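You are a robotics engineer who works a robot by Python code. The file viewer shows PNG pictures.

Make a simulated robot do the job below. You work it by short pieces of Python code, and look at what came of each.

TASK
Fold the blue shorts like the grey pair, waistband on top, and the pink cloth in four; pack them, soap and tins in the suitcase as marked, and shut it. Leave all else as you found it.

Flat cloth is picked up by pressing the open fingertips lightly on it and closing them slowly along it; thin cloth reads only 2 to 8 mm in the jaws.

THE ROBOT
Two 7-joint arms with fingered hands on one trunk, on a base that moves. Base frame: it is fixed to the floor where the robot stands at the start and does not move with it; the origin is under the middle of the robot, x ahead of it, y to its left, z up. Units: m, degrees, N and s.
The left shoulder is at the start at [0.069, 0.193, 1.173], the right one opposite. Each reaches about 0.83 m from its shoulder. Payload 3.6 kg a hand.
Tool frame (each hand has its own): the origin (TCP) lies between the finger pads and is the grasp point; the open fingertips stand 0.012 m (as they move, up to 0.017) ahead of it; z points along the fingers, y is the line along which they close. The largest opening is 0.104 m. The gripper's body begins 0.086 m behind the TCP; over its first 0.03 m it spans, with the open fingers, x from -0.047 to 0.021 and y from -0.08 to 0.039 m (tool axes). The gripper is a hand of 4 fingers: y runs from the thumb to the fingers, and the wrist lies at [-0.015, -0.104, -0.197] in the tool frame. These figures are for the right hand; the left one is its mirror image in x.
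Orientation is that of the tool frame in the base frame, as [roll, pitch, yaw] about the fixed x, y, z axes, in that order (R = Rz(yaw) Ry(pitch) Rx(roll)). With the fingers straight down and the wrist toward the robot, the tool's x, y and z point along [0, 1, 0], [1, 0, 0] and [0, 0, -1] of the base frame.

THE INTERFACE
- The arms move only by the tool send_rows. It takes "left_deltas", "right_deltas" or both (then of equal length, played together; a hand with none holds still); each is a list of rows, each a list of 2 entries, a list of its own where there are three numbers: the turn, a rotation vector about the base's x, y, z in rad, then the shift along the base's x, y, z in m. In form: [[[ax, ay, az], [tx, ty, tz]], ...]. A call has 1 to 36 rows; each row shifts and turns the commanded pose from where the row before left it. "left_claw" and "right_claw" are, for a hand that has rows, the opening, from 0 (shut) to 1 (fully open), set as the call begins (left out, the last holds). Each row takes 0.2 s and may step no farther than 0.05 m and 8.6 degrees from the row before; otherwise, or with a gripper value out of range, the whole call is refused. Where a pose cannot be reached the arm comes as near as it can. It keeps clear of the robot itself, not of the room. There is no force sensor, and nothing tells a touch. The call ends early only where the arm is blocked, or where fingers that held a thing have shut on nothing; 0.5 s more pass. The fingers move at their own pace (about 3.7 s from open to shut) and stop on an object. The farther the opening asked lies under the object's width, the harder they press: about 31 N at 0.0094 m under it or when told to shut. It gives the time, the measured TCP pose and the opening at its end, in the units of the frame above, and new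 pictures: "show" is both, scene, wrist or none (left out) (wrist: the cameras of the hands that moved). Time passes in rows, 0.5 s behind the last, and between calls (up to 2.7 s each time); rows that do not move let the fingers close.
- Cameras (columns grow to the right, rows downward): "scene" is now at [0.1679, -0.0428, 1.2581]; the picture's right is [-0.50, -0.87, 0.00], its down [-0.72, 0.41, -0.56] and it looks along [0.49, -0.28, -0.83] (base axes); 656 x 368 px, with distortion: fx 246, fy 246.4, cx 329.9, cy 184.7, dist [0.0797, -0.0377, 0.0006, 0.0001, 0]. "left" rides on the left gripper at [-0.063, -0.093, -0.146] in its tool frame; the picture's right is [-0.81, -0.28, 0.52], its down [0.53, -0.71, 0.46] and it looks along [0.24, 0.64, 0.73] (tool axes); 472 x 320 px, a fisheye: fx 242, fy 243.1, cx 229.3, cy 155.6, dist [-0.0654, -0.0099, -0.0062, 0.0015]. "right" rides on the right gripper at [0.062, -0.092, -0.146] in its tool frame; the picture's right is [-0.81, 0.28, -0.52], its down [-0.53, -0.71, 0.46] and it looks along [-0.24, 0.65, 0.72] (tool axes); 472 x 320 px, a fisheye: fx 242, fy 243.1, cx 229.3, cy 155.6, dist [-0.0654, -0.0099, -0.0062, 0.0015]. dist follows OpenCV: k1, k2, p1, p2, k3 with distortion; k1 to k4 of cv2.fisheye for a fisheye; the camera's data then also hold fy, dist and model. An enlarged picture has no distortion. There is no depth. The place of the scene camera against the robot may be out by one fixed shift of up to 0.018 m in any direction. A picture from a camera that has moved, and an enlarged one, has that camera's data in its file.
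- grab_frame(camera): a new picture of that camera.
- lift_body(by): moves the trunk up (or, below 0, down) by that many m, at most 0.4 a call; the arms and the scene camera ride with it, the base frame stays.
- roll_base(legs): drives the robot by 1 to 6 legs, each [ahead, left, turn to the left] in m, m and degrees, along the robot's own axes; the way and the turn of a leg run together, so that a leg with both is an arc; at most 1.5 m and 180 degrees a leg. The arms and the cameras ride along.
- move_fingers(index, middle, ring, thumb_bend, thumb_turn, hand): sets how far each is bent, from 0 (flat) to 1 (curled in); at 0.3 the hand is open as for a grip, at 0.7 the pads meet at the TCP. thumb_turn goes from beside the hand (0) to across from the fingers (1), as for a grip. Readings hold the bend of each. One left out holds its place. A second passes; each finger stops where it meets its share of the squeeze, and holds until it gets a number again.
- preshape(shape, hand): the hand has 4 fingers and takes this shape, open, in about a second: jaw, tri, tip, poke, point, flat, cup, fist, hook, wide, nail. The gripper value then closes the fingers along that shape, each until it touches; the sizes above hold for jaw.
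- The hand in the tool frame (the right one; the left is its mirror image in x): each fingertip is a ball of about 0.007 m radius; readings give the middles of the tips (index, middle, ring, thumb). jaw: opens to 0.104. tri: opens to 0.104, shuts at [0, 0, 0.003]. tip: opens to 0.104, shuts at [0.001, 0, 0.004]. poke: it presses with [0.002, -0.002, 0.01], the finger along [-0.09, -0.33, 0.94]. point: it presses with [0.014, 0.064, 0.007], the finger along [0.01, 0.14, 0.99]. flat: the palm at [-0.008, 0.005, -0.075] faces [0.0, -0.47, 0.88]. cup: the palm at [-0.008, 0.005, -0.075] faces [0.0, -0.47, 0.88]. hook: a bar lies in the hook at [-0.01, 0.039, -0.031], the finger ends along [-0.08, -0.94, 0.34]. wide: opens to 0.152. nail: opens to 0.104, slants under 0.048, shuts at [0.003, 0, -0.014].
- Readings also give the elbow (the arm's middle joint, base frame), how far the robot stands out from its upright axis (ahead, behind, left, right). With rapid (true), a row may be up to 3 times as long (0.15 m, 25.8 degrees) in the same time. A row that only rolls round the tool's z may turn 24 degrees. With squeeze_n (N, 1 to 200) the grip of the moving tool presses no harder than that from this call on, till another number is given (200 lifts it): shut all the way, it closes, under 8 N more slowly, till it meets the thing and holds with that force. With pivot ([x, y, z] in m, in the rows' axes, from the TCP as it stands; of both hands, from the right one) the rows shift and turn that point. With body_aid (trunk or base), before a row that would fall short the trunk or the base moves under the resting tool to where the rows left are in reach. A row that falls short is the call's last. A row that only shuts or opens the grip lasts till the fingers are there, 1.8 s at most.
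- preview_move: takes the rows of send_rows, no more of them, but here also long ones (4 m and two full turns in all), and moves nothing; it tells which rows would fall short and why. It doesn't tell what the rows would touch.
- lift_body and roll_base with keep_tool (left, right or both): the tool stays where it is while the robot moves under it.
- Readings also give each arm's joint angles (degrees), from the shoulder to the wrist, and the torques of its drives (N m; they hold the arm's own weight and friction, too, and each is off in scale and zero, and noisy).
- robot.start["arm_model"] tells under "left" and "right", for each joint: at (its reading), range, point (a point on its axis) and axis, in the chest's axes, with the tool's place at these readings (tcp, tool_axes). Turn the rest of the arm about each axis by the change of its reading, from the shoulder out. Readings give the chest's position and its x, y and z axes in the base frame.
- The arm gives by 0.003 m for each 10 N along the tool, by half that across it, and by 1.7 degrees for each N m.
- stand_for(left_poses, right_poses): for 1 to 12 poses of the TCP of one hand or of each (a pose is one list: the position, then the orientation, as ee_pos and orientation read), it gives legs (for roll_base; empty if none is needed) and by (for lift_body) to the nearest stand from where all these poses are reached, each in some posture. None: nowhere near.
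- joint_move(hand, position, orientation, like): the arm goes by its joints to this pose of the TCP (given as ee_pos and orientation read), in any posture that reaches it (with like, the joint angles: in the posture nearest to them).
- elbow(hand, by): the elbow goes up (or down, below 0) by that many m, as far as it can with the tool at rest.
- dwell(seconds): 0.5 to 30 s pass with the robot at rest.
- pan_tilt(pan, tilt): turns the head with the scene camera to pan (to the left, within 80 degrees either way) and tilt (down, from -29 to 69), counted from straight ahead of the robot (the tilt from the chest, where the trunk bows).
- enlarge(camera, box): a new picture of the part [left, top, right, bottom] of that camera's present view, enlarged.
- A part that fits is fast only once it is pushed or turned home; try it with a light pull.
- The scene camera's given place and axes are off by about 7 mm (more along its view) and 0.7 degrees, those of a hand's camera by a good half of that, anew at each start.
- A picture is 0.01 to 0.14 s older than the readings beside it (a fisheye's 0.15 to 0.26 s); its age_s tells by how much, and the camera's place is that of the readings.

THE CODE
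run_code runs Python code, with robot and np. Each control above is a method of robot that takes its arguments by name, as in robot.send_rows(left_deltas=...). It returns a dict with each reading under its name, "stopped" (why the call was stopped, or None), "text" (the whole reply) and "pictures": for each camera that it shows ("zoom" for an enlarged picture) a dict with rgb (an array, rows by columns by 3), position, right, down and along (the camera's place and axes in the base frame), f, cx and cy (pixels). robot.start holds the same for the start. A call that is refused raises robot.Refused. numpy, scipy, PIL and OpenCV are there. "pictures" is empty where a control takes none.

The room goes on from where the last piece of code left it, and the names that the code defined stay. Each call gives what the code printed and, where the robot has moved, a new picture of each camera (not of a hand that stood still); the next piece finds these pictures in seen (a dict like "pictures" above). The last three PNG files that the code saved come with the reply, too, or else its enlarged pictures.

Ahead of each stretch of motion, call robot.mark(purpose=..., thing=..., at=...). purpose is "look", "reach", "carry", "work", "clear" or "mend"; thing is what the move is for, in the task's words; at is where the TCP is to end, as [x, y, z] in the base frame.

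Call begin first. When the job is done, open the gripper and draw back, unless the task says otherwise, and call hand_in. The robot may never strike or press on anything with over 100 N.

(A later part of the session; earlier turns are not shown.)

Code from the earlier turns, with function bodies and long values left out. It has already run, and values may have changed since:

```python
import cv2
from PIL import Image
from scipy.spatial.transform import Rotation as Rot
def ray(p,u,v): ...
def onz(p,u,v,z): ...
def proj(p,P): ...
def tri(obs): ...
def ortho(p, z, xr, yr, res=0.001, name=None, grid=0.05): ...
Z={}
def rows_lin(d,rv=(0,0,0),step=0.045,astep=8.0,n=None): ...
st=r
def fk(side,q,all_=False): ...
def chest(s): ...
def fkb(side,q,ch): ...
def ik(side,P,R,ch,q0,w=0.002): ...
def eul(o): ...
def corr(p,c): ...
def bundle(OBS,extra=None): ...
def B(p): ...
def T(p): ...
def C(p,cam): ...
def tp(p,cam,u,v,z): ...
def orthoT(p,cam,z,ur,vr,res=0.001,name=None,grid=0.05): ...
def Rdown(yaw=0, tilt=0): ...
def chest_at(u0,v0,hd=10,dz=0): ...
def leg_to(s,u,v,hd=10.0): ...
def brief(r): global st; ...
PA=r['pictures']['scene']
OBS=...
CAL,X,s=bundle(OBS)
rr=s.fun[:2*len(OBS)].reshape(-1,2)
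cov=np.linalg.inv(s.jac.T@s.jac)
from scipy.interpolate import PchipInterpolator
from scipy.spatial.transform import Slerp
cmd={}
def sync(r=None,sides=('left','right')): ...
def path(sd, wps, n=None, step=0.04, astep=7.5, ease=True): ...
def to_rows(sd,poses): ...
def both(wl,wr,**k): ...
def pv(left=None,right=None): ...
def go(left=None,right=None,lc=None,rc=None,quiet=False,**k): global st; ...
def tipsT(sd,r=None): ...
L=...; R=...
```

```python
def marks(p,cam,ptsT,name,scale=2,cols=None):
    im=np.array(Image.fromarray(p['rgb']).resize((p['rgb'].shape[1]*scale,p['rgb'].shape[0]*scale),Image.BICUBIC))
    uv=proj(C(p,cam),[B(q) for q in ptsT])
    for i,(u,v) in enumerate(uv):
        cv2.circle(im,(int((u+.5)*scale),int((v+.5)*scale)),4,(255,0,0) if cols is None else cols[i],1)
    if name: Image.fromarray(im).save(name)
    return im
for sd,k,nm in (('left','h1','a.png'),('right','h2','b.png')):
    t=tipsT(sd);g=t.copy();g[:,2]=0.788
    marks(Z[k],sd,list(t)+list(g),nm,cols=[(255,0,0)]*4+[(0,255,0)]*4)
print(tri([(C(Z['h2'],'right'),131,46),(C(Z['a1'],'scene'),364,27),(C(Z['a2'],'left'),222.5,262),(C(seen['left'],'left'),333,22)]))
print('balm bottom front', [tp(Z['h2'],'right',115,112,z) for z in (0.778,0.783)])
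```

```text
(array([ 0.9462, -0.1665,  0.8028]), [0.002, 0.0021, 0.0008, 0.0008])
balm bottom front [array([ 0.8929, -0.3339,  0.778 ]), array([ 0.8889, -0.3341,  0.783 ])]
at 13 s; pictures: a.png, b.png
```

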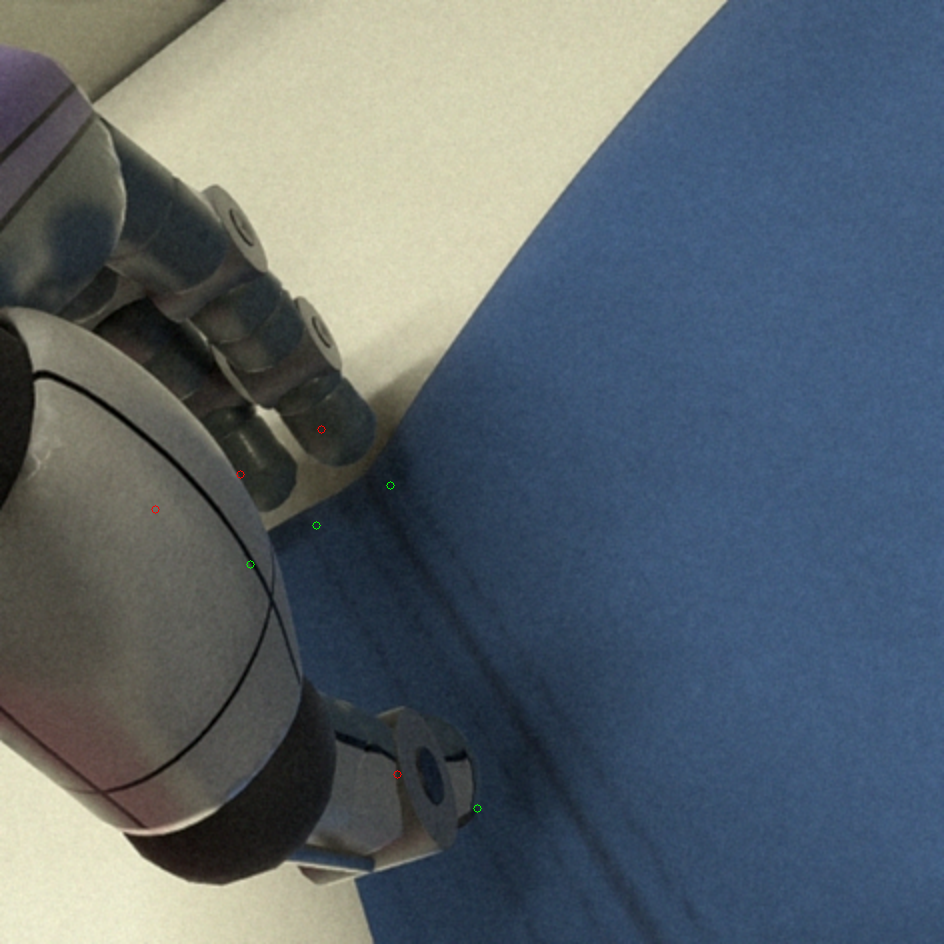

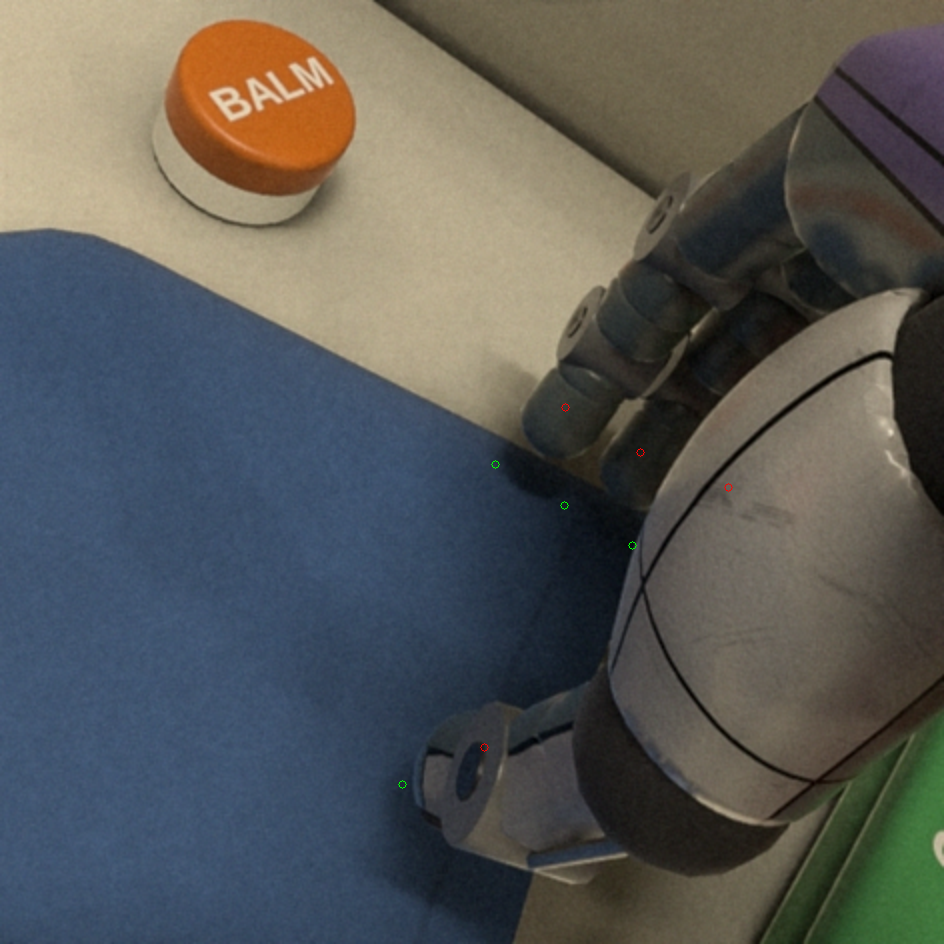

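```python
Rp=Rdown(0,1.5)
pL=np.array([0.7565,-0.134,0.798]);pR=np.array([0.8405,-0.404,0.798])
r=go(path('left',[(pL,Rp)],n=3),path('right',[(pR,Rp)],n=3))
def hold(sd,d=(0,0,0),n=1):
    return [(cmd[sd][0]+B(d)*(i+1)/n,cmd[sd][1]) for i in range(n)]
r=go(hold('left',(0,0,-0.003)),hold('right',(0,0,-0.003)))
```

```text
left T [ 0.7567 -0.1344  0.798 ] err mm [ 0.2 -0.4  0. ] deg [ 0.   0.1 -0.1] open 0.044 bend [0.53, 0.52, 0.52, 0.53, 1.0]
   q [61.5, 16.4, -29.3, 84.2, 12.5, -72.3, 27.4] tau [18.14, 0.28, 2.53, 8.18, -0.07, 0.64, 0.07] elbow [ 0.3895 -0.0027  0.935 ] tips [[-0.0061, 0.0295, 0.0041], [0.011, 0.0305, 0.0037], [0.0271, 0.0309, -0.0005], [0.0006, -0.0311, 0.003]]
right T [ 0.8404 -0.4039  0.7977] err mm [-0.1  0.1 -0.3] deg [-0.2  0.2 -0. ] open 0.0451 bend [0.52, 0.52, 0.52, 0.53, 1.0]
   q [82.6, 14.6, -48.3, 52.4, 26.7, -56.1, 30.2] tau [19.29, -0.97, 3.28, 5.11, -0.11, 0.74, 0.24] elbow [ 0.4607 -0.5199  1.012 ] tips [[0.0055, 0.0297, 0.0045], [-0.0106, 0.03, 0.0041], [-0.027, 0.0304, -0.0003], [0.0002, -0.0316, 0.0028]]
t 13.9
left T [ 0.7567 -0.1344  0.7954] err mm [ 0.2 -0.4  0.4] deg [ 0.   0.1 -0.1] open 0.044 bend [0.53, 0.52, 0.52, 0.53, 1.0]
   q [61.3, 16.3, -29.3, 83.8, 12.4, -71.8, 27.4] tau [17.37, 0.1, 2.46, 7.79, -0.04, 0.5, 0.07] elbow [ 0.3885 -0.0026  0.934 ] tips [[-0.0061, 0.0295, 0.0041], [0.011, 0.0305, 0.0037], [0.0271, 0.0309, -0.0005], [0.0006, -0.0311, 0.003]]
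right T [ 0.8406 -0.4039  0.7955] err mm [0.1 0.1 0.5] deg [-0.2  0.2 -0. ] open 0.0451 bend [0.52, 0.52, 0.52, 0.53, 1.0]
   q [82.6, 14.5, -48.3, 51.9, 26.7, -55.6, 30.1] tau [18.12, -0.86, 3.2, 5.03, -0.07, 0.72, 0.21] elbow [ 0.4609 -0.5189  1.011 ] tips [[0.0055, 0.0297, 0.0045], [-0.0106, 0.03, 0.0041], [-0.027, 0.0304, -0.0003], [0.0002, -0.0316, 0.0028]]
t 14.5
at 15 s; pictures: scene, right, left
```

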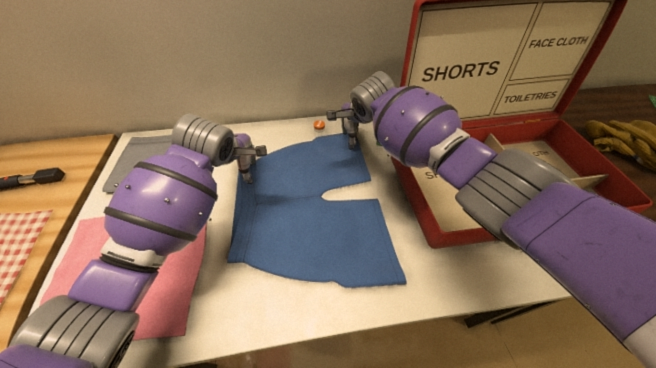

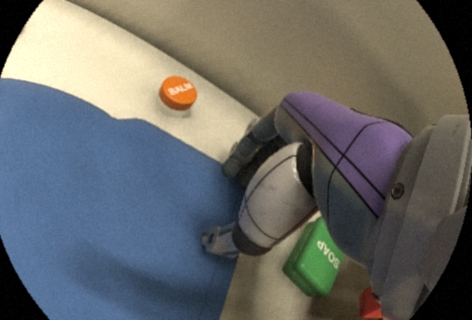

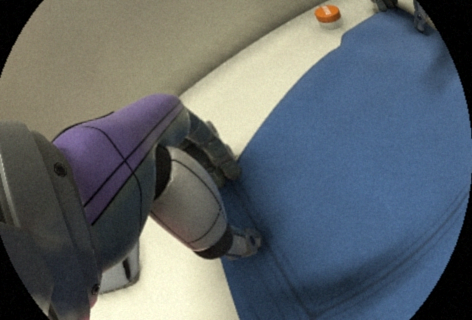

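```python
r=go(hold('left',(0,0,-0.002)),hold('right',(0,0,-0.002)))
Z['h1']=robot.enlarge(camera='left',box=[170,110,320,270])['pictures']['zoom']
Z['h2']=robot.enlarge(camera='right',box=[150,110,300,270])['pictures']['zoom']
```

```text
left T [ 0.7567 -0.1342  0.7946] err mm [ 0.2 -0.2  1.6] deg [ 0.   0.1 -0.1] open 0.0459 bend [0.53, 0.52, 0.52, 0.52, 1.0]
   q [61.3, 16.3, -29.3, 83.6, 12.3, -71.6, 27.3] tau [15.93, 0.18, 2.25, 6.29, 0.02, 0.51, 0.07] elbow [ 0.3885 -0.0026  0.934 ] tips [[-0.0061, 0.0295, 0.0041], [0.011, 0.0305, 0.0037], [0.0271, 0.0309, -0.0005], [0.0006, -0.0311, 0.003]]
right T [ 0.8407 -0.4038  0.7944] err mm [0.2 0.2 1.4] deg [-0.1  0.2 -0. ] open 0.0451 bend [0.52, 0.52, 0.52, 0.53, 1.0]
   q [82.6, 14.3, -48.3, 51.5, 26.7, -55.4, 29.9] tau [17.82, -0.93, 2.86, 4.37, 0.12, 0.45, 0.15] elbow [ 0.4611 -0.5179  1.011 ] tips [[0.0055, 0.0297, 0.0045], [-0.0106, 0.03, 0.0041], [-0.027, 0.0304, -0.0003], [0.0002, -0.0316, 0.0028]]
t 15.2
at 15 s; pictures: scene, 049_zoom.png, 050_zoom.png
```

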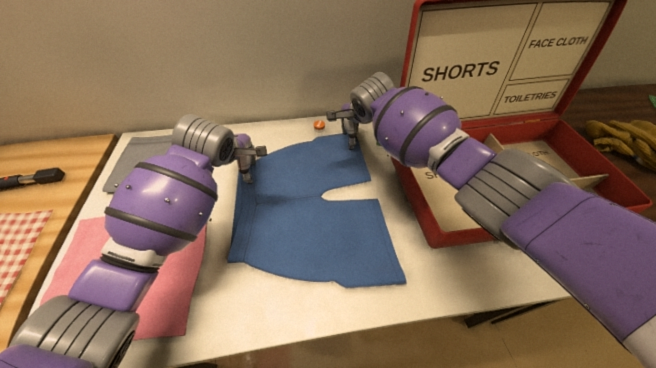

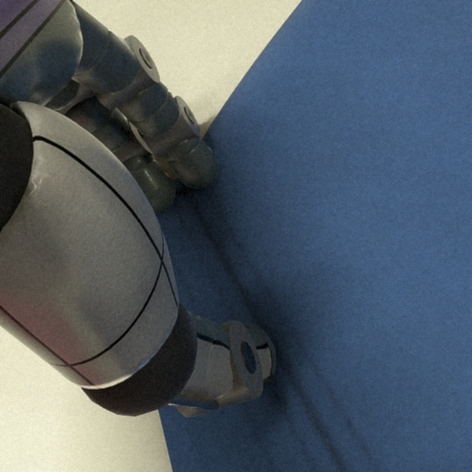

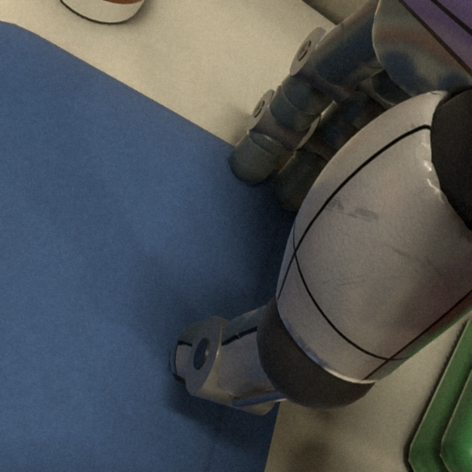

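```python
robot.mark(purpose='work',thing='blue shorts: pinch the far edge',at=list(B([0.822,-0.404,0.793])))
L=hold('left',(-0.018,0,0),7);L+=[L[-1]]*2
R=hold('right',(-0.018,0,0),7);R+=[R[-1]]*2
r=go(L,R,lc=0,rc=0,show='both')
Z['h1']=robot.enlarge(camera='left',box=[170,110,320,270])['pictures']['zoom']
Z['h2']=robot.enlarge(camera='right',box=[150,110,300,270])['pictures']['zoom']
```

```text
left T [ 0.7393 -0.1349  0.7954] err mm [ 0.8 -0.9  2.4] deg [-0.2 -0.1 -0.2] open 0.0 bend [0.69, 0.7, 0.72, 0.7, 1.0]
   q [58.4, 17.5, -29.0, 88.8, 11.9, -73.4, 28.4] tau [13.53, 1.54, 2.18, 4.84, -0.21, 0.05, 0.01] elbow [0.3754 0.0039 0.926 ] tips [[-0.006, 0.0032, 0.0047], [0.0104, 0.0036, 0.0047], [0.0278, 0.0012, 0.0007], [-0.0003, -0.0145, 0.004]]
right T [ 0.8226 -0.4034  0.795 ] err mm [0.1 0.6 2. ] deg [ 0. -0. -0.] open 0.0 bend [0.67, 0.71, 0.71, 0.7, 1.0]
   q [79.2, 17.5, -48.1, 60.4, 25.1, -58.7, 33.1] tau [15.97, 0.91, 3.24, 4.15, -0.22, 0.24, 0.13] elbow [ 0.4489 -0.5351  0.998 ] tips [[0.0075, 0.005, 0.0049], [-0.0103, 0.0036, 0.0038], [-0.027, 0.0007, 0.0011], [0.0006, -0.0109, 0.0036]]
t 17.5
at 18 s; pictures: scene, right, left, 053_zoom.png, 054_zoom.png
```

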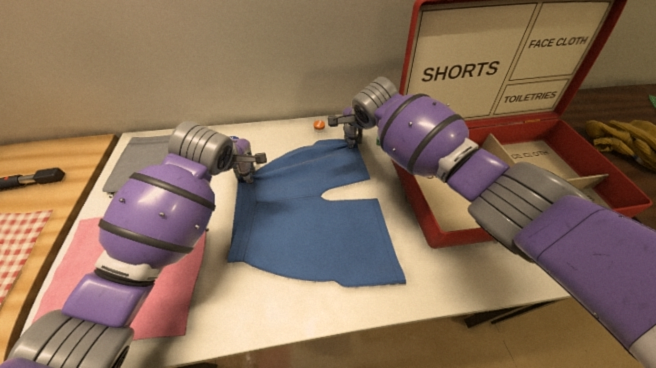

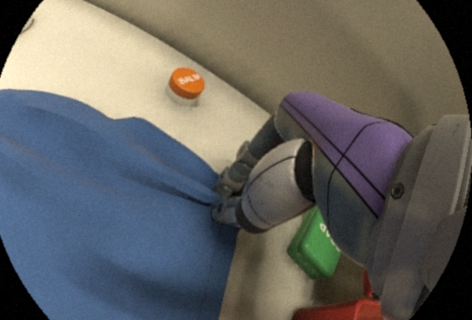

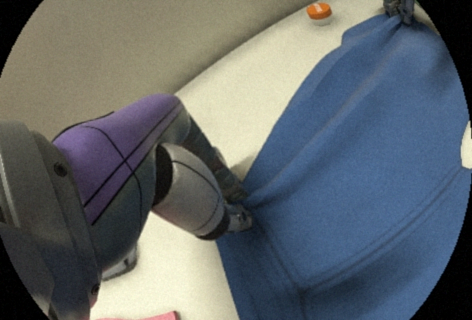

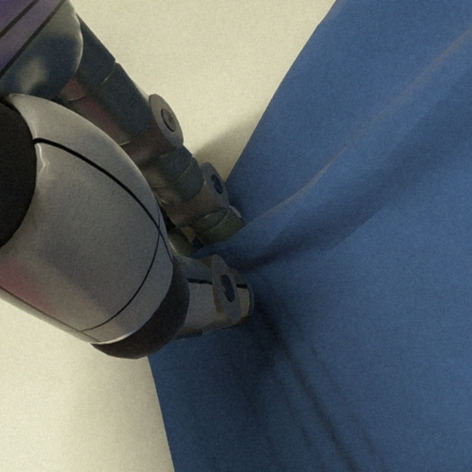

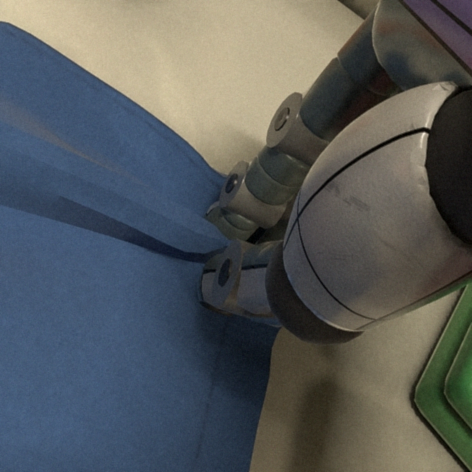

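```python
UC=0.655
def arc1(r,v,phi,zend=0.812,tilt=40):
    f=phi/180
    k=1-0.10*np.sin(np.radians(phi))
    return (B([UC+r*k*np.cos(np.radians(phi)),v,0.795+(zend-0.795)*f+r*k*np.sin(np.radians(phi))]),Rdown(0,1.5+(tilt-1.5)*f))
rL=0.7385-UC;rR=0.8225-UC
ph=[4,12,22,33,44,55,66,75,80]
L=[arc1(rL,-0.134,p) for p in ph];R=[arc1(rR,-0.404,p) for p in ph]
ph2=list(np.linspace(90,180,10))
pv(L+[arc1(rL,-0.134,p) for p in ph2],R+[arc1(rR,-0.404,p) for p in ph2])
robot.mark(purpose='work',thing='blue shorts: fold leg on leg',at=list(B([0.49,-0.404,0.812])))
r=go(L,R,show='both')
```

```text
right hand would fall short: row 13, 14, 15, 16 (row 13: joint 4 at its end (1 is at the shoulder); short by 0.019 m and 1.0 degrees; another posture of the arm reaches the last pose; with body_aid the robot looks for a place from which the rows are in reach)
left fingertips at the last pose, as now bent (base frame): [[0.594, -0.038, 0.811], [0.589, -0.02, 0.811], [0.583, -0.004, 0.812], [0.58, -0.033, 0.801]]
right fingertips at the last pose, as now bent (base frame): [[0.557, -0.305, 0.812], [0.557, -0.321, 0.811], [0.556, -0.339, 0.811], [0.546, -0.313, 0.804]]
left T [ 0.6683 -0.1342  0.8777] err mm [ 0.2 -0.2  1. ] deg [ 0.  -0.1 -0. ] open 0.0 bend [0.68, 0.71, 0.71, 0.69, 1.0]
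   q [43.9, 25.4, -27.6, 122.4, -0.2, -76.6, 36.9] tau [12.33, 1.93, 2.98, 6.51, -0.51, 0.5, 0.04] elbow [0.3044 0.0448 0.904 ] tips [[-0.0064, 0.0051, 0.0053], [0.0104, 0.0036, 0.0047], [0.0281, 0.0006, 0.0014], [-0.0003, -0.0112, 0.0042]]
right T [ 0.6814 -0.4041  0.9511] err mm [ 0.2 -0.1 -0.2] deg [-0.  -0.2 -0.1] open 0.0 bend [0.68, 0.71, 0.72, 0.71, 1.0]
   q [67.1, 39.1, -43.8, 124.7, 14.0, -85.0, 53.5] tau [13.7, 2.09, 5.74, 3.52, -0.68, 0.43, 0.12] elbow [ 0.376  -0.6431  0.99  ] tips [[0.0072, 0.0054, 0.0044], [-0.0086, 0.003, 0.0042], [-0.027, 0.0007, 0.0011], [0.001, -0.0077, 0.0029]]
t 20.1
at 20 s; pictures: scene, right, left
```

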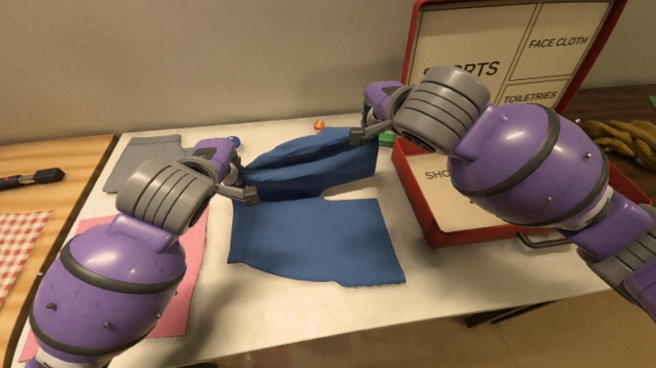

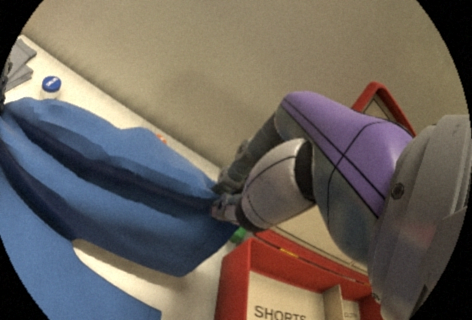

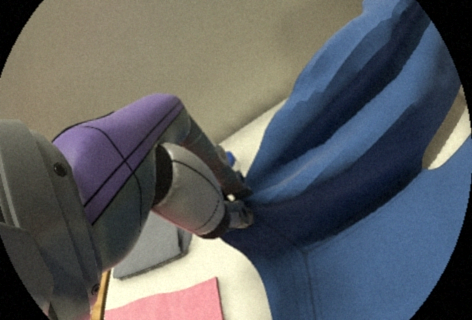

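```python
Z['t']=robot.enlarge(camera='scene',box=[200,100,420,300])['pictures']['zoom']
wl=[([0.64,-0.134,0.868],Rdown(0,29)),([0.61,-0.134,0.852],Rdown(0,37)),([0.585,-0.134,0.83],Rdown(0,40)),([0.572,-0.134,0.816],Rdown(0,40))]
wr=[([0.63,-0.404,0.925],Rdown(0,29)),([0.57,-0.404,0.885],Rdown(0,37)),([0.52,-0.404,0.845],Rdown(0,40)),([0.488,-0.404,0.816],Rdown(0,40))]
def timed(sd,wps,ns):
    Ps=[T(cmd[sd][0])]+[np.array(p,float) for p,_ in wps];Rs=[cmd[sd][1]]
    for _,R in wps: Rs.append(Rs[-1] if R is None else R)
    t=np.r_[0,np.cumsum(ns)];s=np.arange(1,t[-1]+1)
    pp=PchipInterpolator(t,np.array(Ps))(s);rr=Slerp(t,Rot.from_matrix(Rs))(s).as_matrix()
    return [(B(p),r) for p,r in zip(pp,rr)]
L=timed('left',wl,[3,3,3,3]);R=timed('right',wr,[3,3,3,3])
pv(L,R);
```

```text
every row is in reach
left fingertips at the last pose, as now bent (base frame): [[0.595, -0.038, 0.815], [0.591, -0.02, 0.815], [0.583, -0.004, 0.816], [0.581, -0.033, 0.806]]
right fingertips at the last pose, as now bent (base frame): [[0.557, -0.304, 0.816], [0.557, -0.321, 0.815], [0.556, -0.339, 0.815], [0.547, -0.312, 0.809]]
at 21 s; pictures: scene, 059_zoom.png
```

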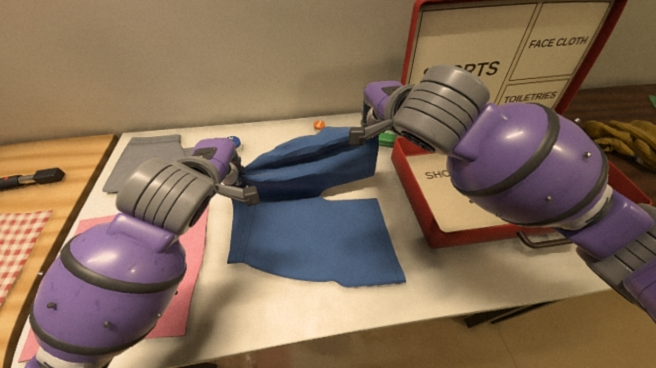

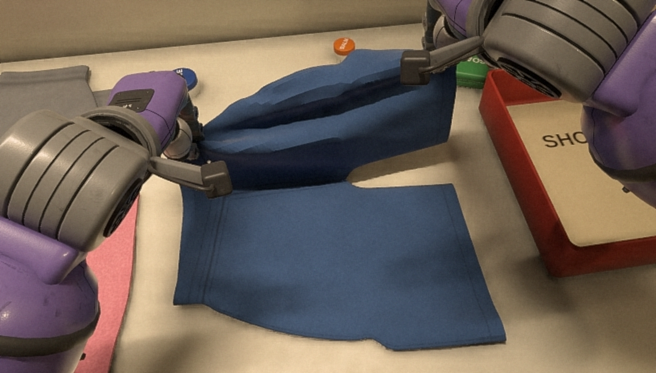

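```python
r=go(L,R,show='both')
Z['t']=robot.enlarge(camera='scene',box=[190,140,440,320])['pictures']['zoom']
Z['h1']=robot.enlarge(camera='left',box=[170,60,400,290])['pictures']['zoom']
Z['h2']=robot.enlarge(camera='right',box=[70,60,300,290])['pictures']['zoom']
```

```text
left T [ 0.5718 -0.1341  0.8155] err mm [-0.2 -0.1 -0.5] deg [-0.2 -0.2 -0.1] open 0.0 bend [0.68, 0.7, 0.71, 0.69, 1.0]
   q [7.2, 24.2, -25.5, 126.4, -48.6, -39.3, 61.9] tau [3.28, 1.62, 2.92, 8.8, -0.64, 0.01, 0.02] elbow [0.1229 0.0403 0.892 ] tips [[-0.0064, 0.0051, 0.0053], [0.0104, 0.0036, 0.0047], [0.0281, 0.0006, 0.0014], [-0.0003, -0.0112, 0.0042]]
right T [ 0.4881 -0.4031  0.8161] err mm [0.1 0.9 0.1] deg [ 0.3 -0.2  0.2] open 0.0 bend [0.67, 0.71, 0.72, 0.71, 1.0]
   q [20.3, 50.5, -62.8, 133.9, -64.8, -70.3, 91.6] tau [2.16, 5.15, 1.7, 5.89, -0.66, -0.58, 0.14] elbow [ 0.1828 -0.6852  0.955 ] tips [[0.0072, 0.0054, 0.0044], [-0.0086, 0.003, 0.0042], [-0.027, 0.0007, 0.0011], [0.001, -0.0077, 0.0029]]
t 23.6
at 24 s; pictures: scene, right, left, 063_zoom.png, 064_zoom.png, 065_zoom.png
```

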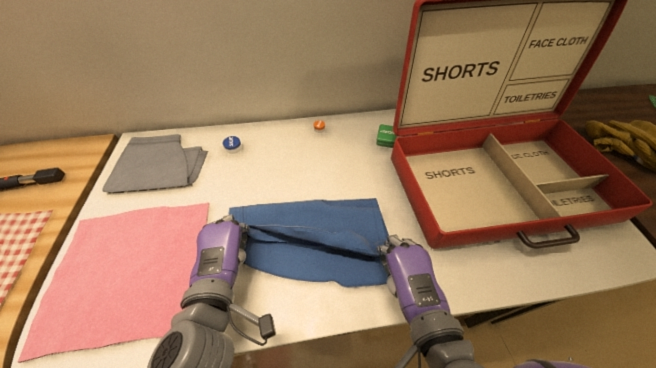

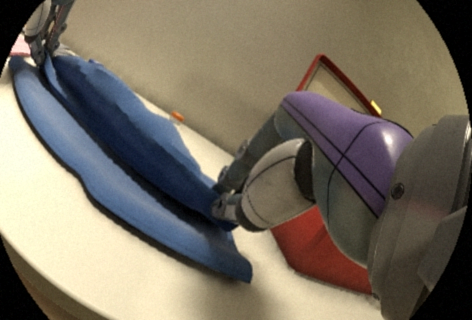

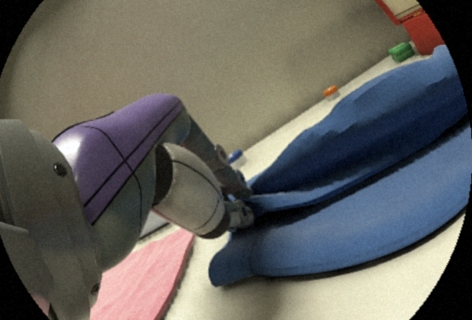

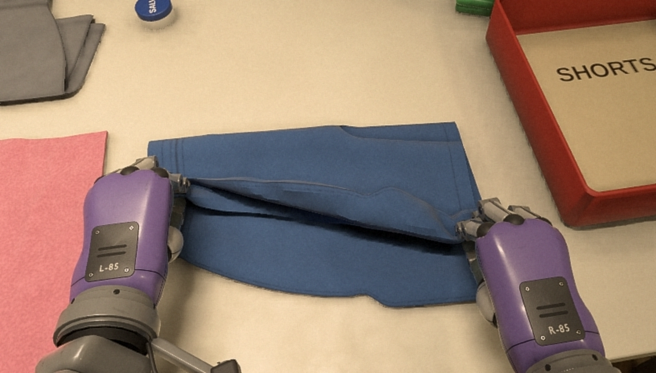

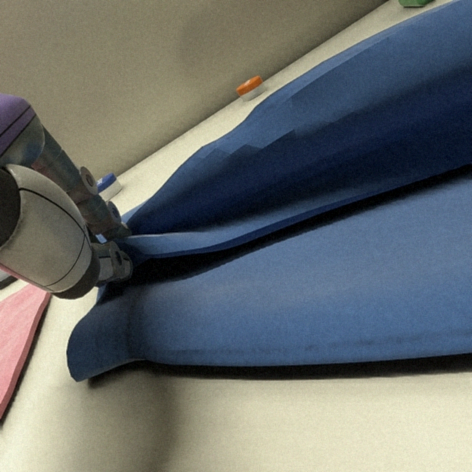

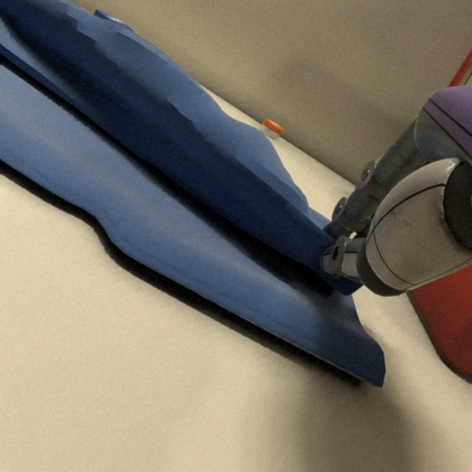

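```python
orthoT(Z['t'],'scene',0.795,(0.38,0.72),(-0.55,0.0),res=0.0005,name='a.png');
Z['case1']=robot.enlarge(camera='scene',box=[370,100,656,270])['pictures']['zoom']
Z['case2']=robot.enlarge(camera='scene',box=[370,0,656,150])['pictures']['zoom']
PB=seen['scene']
Image.fromarray(np.vstack([Z['case2']['rgb'],Z['case1']['rgb']])).resize((1312,1492),Image.BICUBIC).save('b.png')
```

```text
at 24 s; pictures: a.png, b.png
```

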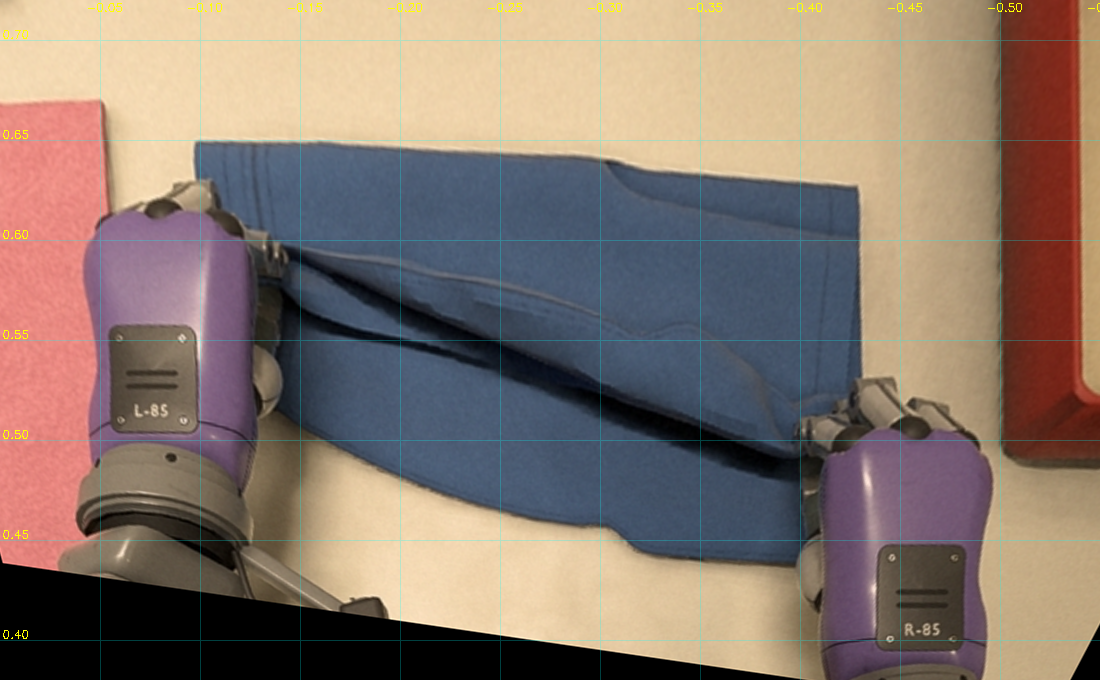

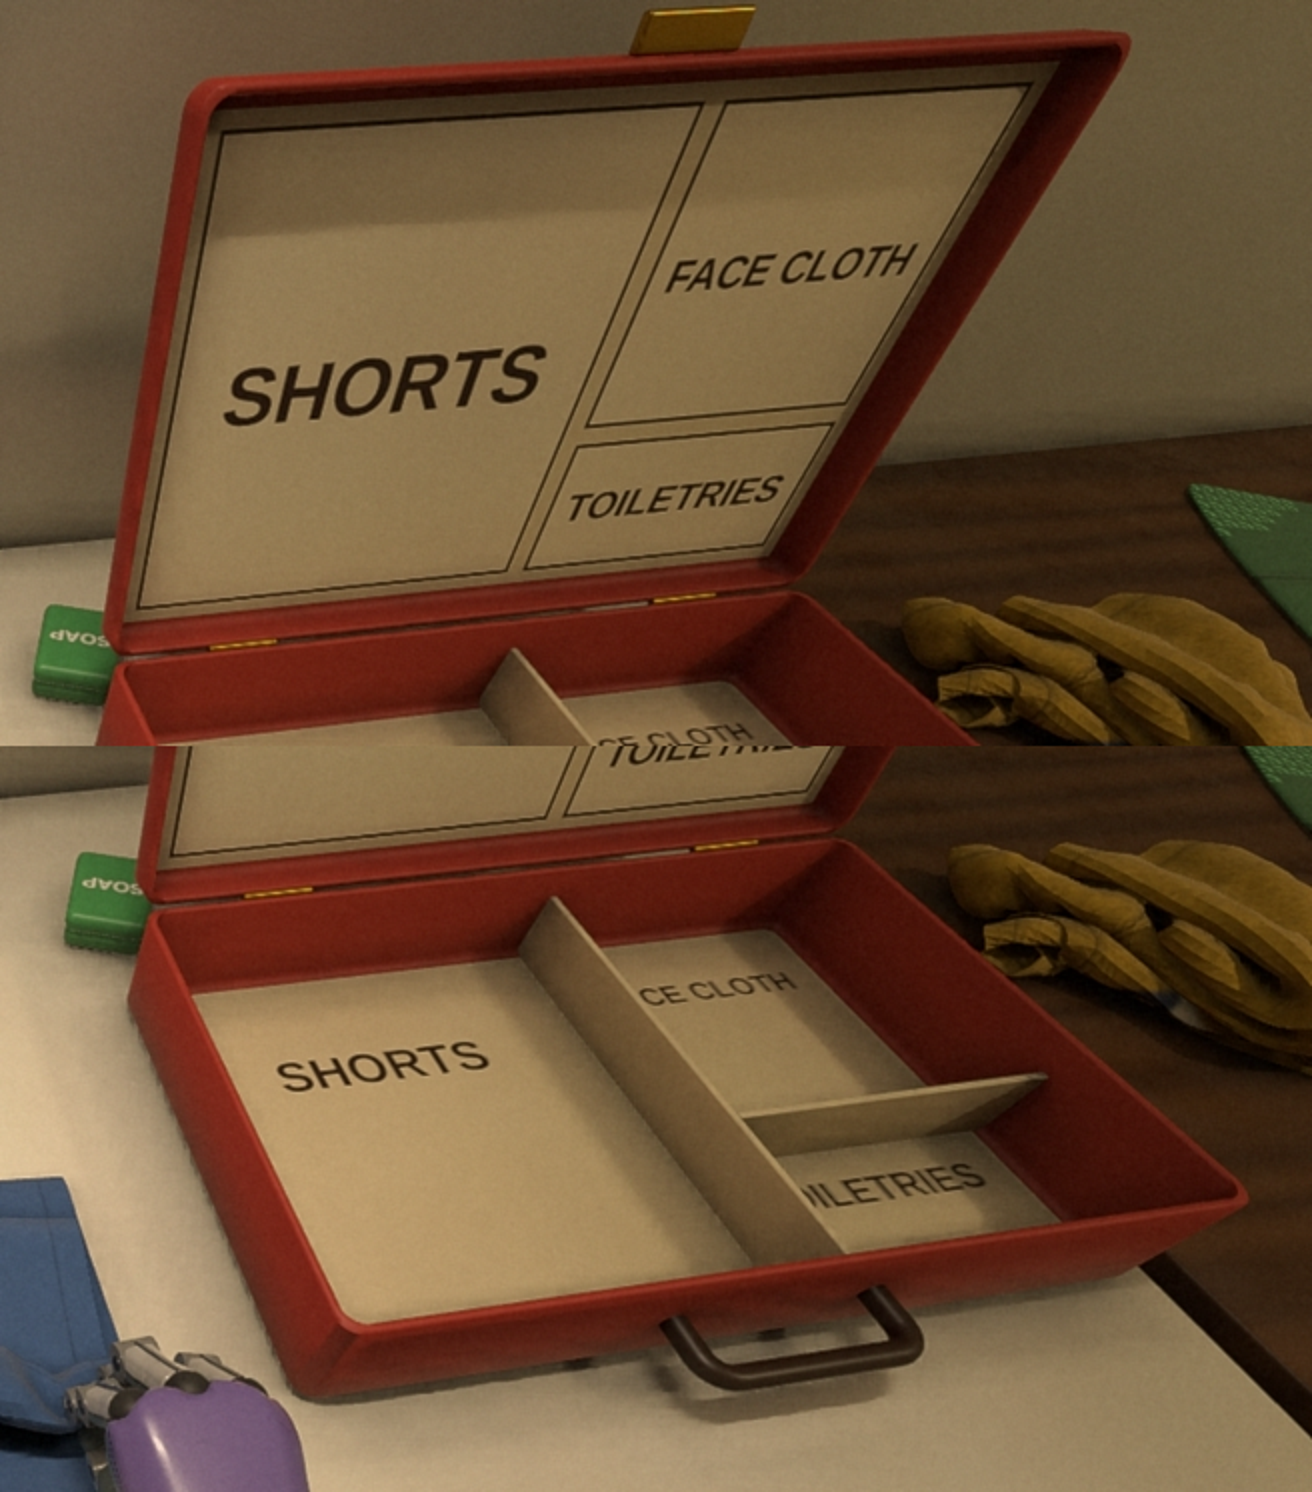

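```python
L=timed('left',[([0.576,-0.135,0.818],None),([0.578,-0.136,0.816],None)],[2,2])
R=timed('right',[([0.500,-0.405,0.826],None),([0.513,-0.406,0.816],None)],[2,2])
r=go(L,R,quiet=True)
Z['t']=robot.enlarge(camera='scene',box=[190,140,440,320])['pictures']['zoom']
orthoT(Z['t'],'scene',0.795,(0.38,0.72),(-0.55,0.0),res=0.0005,name='a.png');
```

```text
left T [ 0.5788 -0.1354  0.8164] err mm [0.8 0.6 0.4] deg [-0.1 -0.2 -0.1] open 0.0 bend [0.68, 0.7, 0.71, 0.69, 1.0]
right T [ 0.5131 -0.4056  0.8163] err mm [0.1 0.4 0.3] deg [ 0.3 -0.1  0.2] open 0.0 bend [0.67, 0.71, 0.72, 0.71, 1.0]
t 24.8
at 25 s; pictures: scene, right, left, a.png
```

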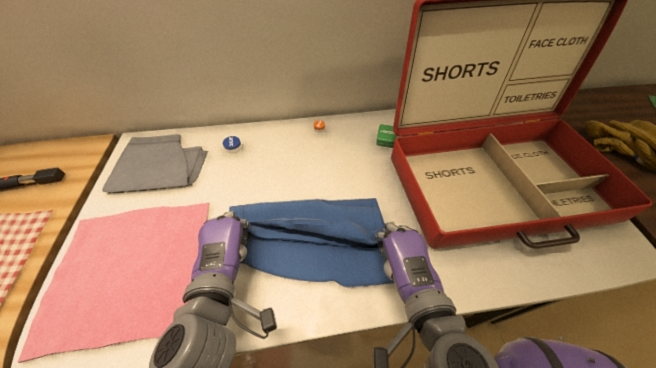

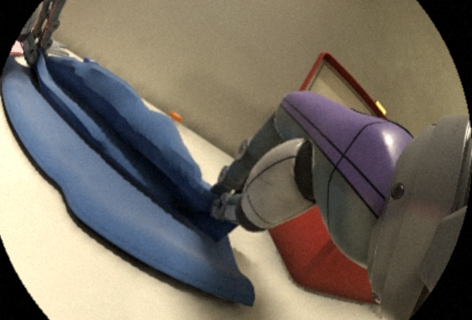

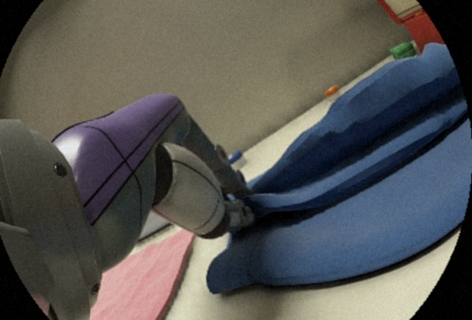

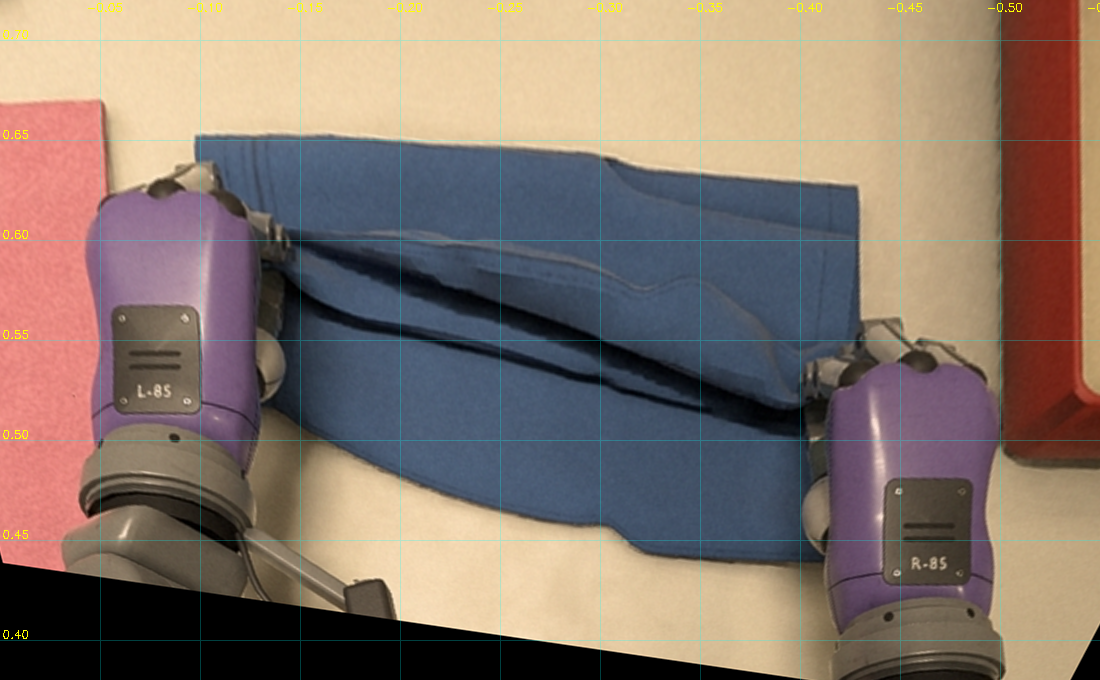

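```python
robot.mark(purpose='mend',thing='blue shorts: square the top leg',at=list(B([0.509,-0.406,0.816])))
wl=[([0.61,-0.135,0.852],Rdown(0,35)),([0.655,-0.135,0.872],Rdown(0,24)),([0.61,-0.135,0.852],Rdown(0,35)),([0.577,-0.136,0.817],Rdown(0,40))]
wr=[([0.58,-0.405,0.892],Rdown(0,35)),([0.662,-0.405,0.948],Rdown(0,24)),([0.58,-0.406,0.892],Rdown(0,35)),([0.508,-0.407,0.817],Rdown(0,40))]
L=timed('left',wl,[3,4,4,5]);R=timed('right',wr,[3,4,4,5])
p=pv(L,R)
if p['text'].startswith('every'):
    r=go(L,R,quiet=True)
    Z['t']=robot.enlarge(camera='scene',box=[190,140,440,320])['pictures']['zoom']
    orthoT(Z['t'],'scene',0.795,(0.38,0.72),(-0.55,0.0),res=0.0005,name='a.png');
```

```text
every row is in reach
left fingertips at the last pose, as now bent (base frame): [[0.601, -0.039, 0.816], [0.597, -0.021, 0.816], [0.589, -0.005, 0.817], [0.587, -0.034, 0.807]]
right fingertips at the last pose, as now bent (base frame): [[0.578, -0.304, 0.817], [0.578, -0.32, 0.816], [0.577, -0.339, 0.816], [0.568, -0.312, 0.81]]
left T [ 0.5779 -0.136   0.8166] err mm [ 0.9 -0.  -0.4] deg [0.2 0.1 0. ] open 0.0 bend [0.68, 0.7, 0.71, 0.69, 1.0]
right T [ 0.5084 -0.4062  0.8173] err mm [0.4 0.8 0.3] deg [0.2 0.1 0.2] open 0.0 bend [0.67, 0.71, 0.72, 0.71, 1.0]
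t 28.4
at 28 s; pictures: scene, right, a.png
```

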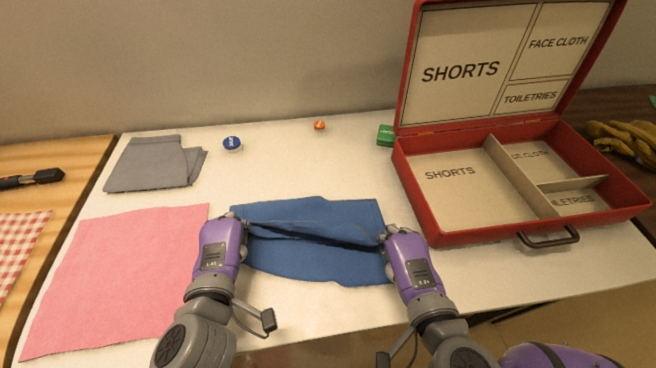

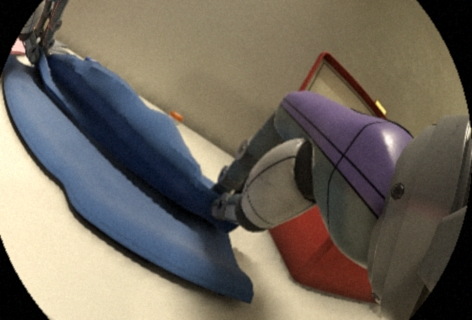

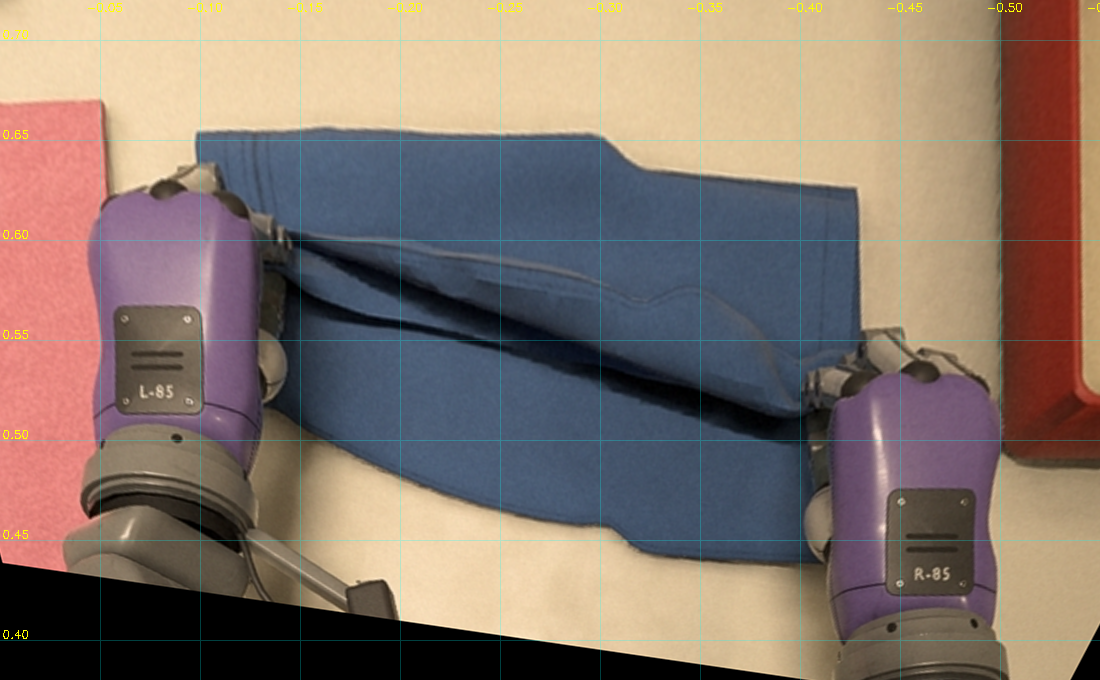

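```python
robot.mark(purpose='clear',thing='blue shorts',at=list(B([0.42,-0.42,0.87])))
wl=[([0.570,-0.136,0.822],None),([0.50,-0.134,0.826],Rdown(0,34)),([0.465,-0.11,0.875],Rdown(0,20))]
wr=[([0.500,-0.407,0.822],None),([0.435,-0.407,0.826],Rdown(0,34)),([0.42,-0.43,0.86],Rdown(0,30))]
L=timed('left',wl,[4,4,3]);R=timed('right',wr,[4,4,3])
p=pv(L,R)
if p['text'].startswith('every'):
    r=go(L,R,lc=0.33,rc=0.33)
    Z['t']=robot.enlarge(camera='scene',box=[190,140,440,320])['pictures']['zoom']
    orthoT(Z['t'],'scene',0.795,(0.38,0.72),(-0.55,0.0),res=0.0005,name='a.png');
```

```text
left hand would fall short: row 10, 11 (row 10: joint 4 at its end (1 is at the shoulder); short by 0.023 m and 5.0 degrees; the last pose is in reach with the trunk moved by 0.1 m; with body_aid the robot looks for a place from which the rows are in reach)
right hand would fall short: row 9, 10, 11 (row 9: joint 4 at its end (1 is at the shoulder); short by 0.005 m and 1.0 degrees; the last pose is in reach with the trunk moved by 0.05 m; with body_aid the robot looks for a place from which the rows are in reach)
left fingertips at the last pose, as now bent (base frame): [[0.485, -0.032, 0.872], [0.481, -0.015, 0.872], [0.474, 0.001, 0.874], [0.469, -0.028, 0.867]]
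right fingertips at the last pose, as now bent (base frame): [[0.495, -0.342, 0.859], [0.495, -0.358, 0.858], [0.494, -0.377, 0.859], [0.484, -0.35, 0.854]]
at 28 s; pictures: scene
```

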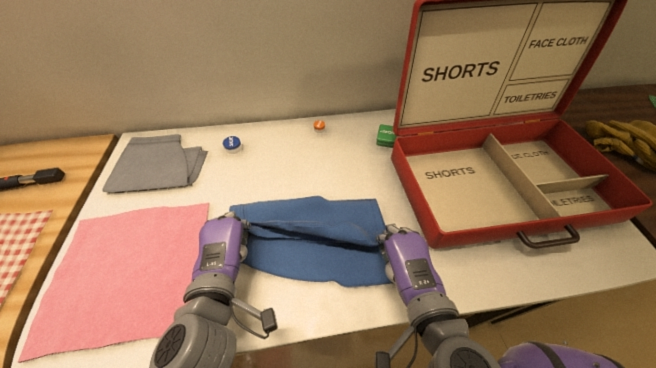

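```python
wl=[([0.570,-0.136,0.822],None),([0.505,-0.132,0.828],None),([0.485,-0.07,0.85],Rdown(0,40))]
wr=[([0.500,-0.407,0.822],None),([0.44,-0.409,0.828],None),([0.425,-0.45,0.845],Rdown(0,42))]
L=timed('left',wl,[4,4,3]);R=timed('right',wr,[4,4,3])
p=pv(L,R)
if p['text'].startswith('every'):
    r=go(L,R,lc=0.33,rc=0.33)
    Z['t']=robot.enlarge(camera='scene',box=[190,140,440,320])['pictures']['zoom']
    orthoT(Z['t'],'scene',0.795,(0.38,0.72),(-0.55,0.0),res=0.0005,name='a.png');
```

```text
every row is in reach
left fingertips at the last pose, as now bent (base frame): [[0.498, 0.01, 0.849], [0.495, 0.028, 0.849], [0.487, 0.044, 0.85], [0.484, 0.015, 0.84]]
right fingertips at the last pose, as now bent (base frame): [[0.503, -0.36, 0.845], [0.503, -0.377, 0.844], [0.502, -0.395, 0.844], [0.494, -0.368, 0.838]]
left T [ 0.4858 -0.0696  0.8503] err mm [0.8 0.4 0.3] deg [0.1 0.1 0. ] open 0.0352 bend [0.57, 0.57, 0.57, 0.56, 1.0]
   q [-17.4, 35.5, -11.8, 141.9, -54.8, -35.7, 74.1] tau [-1.08, 2.28, 1.32, 8.91, -0.34, 0.27, 0.05] elbow [0.0371 0.1011 0.971 ] tips [[-0.0066, 0.0241, 0.0039], [0.0104, 0.0237, 0.004], [0.0268, 0.0255, -0.0002], [0.0, -0.0252, 0.0028]]
right T [ 0.4253 -0.4494  0.8451] err mm [0.3 0.6 0.1] deg [-0.1 -0.1  0.3] open 0.0359 bend [0.57, 0.57, 0.57, 0.56, 1.0]
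   q [8.1, 64.4, -64.0, 141.9, -78.0, -75.6, 101.7] tau [1.42, 5.0, 0.89, 6.17, -0.7, -0.12, 0.17] elbow [ 0.1564 -0.7313  1.019 ] tips [[0.0061, 0.0246, 0.005], [-0.0115, 0.025, 0.0045], [-0.0286, 0.025, 0.0004], [-0.0003, -0.0255, 0.0023]]
t 31.2
at 31 s; pictures: scene, right, left, a.png
```

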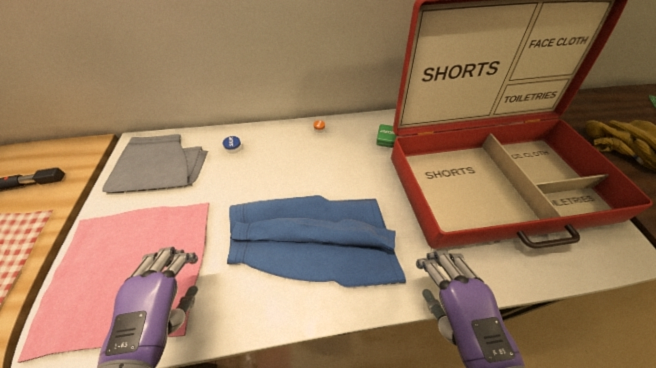

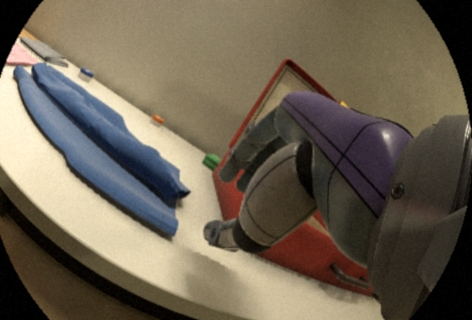

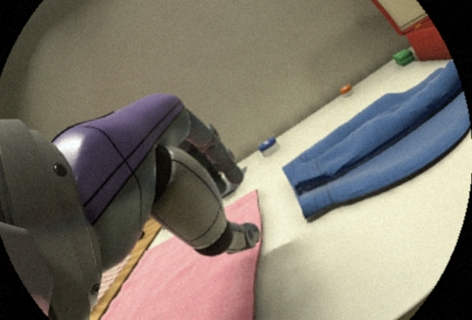

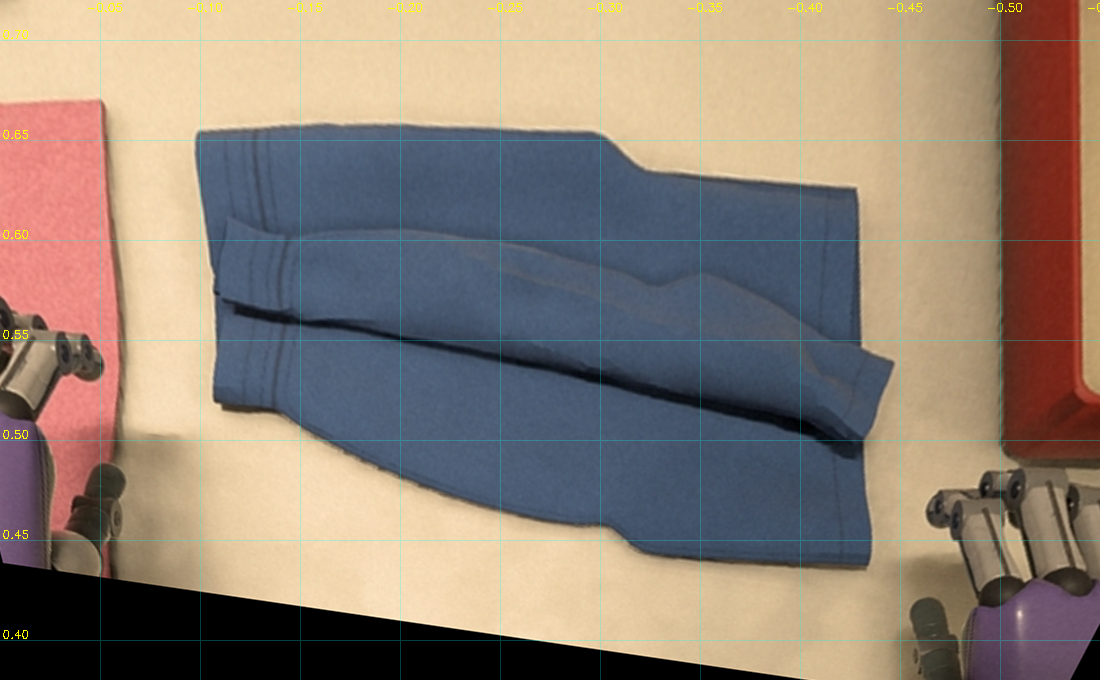

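```python
Z['h1']=robot.enlarge(camera='left',box=[270,120,380,230])['pictures']['zoom']
Z['h2']=robot.enlarge(camera='right',box=[90,130,210,250])['pictures']['zoom']
Z['t2']=robot.enlarge(camera='scene',box=[215,185,420,300])['pictures']['zoom']
def up(p,s=2,g=1.0):
    a=(255*(p['rgb']/255.)**g).astype(np.uint8)
    return Image.fromarray(a).resize((a.shape[1]*s,a.shape[0]*s),Image.BICUBIC)
up(Z['h1'],2,0.7).save('a.png');up(Z['h2'],2,0.7).save('b.png');up(Z['t2'],2,0.7).save('c.png')
```

```text
at 31 s; pictures: a.png, b.png, c.png
```

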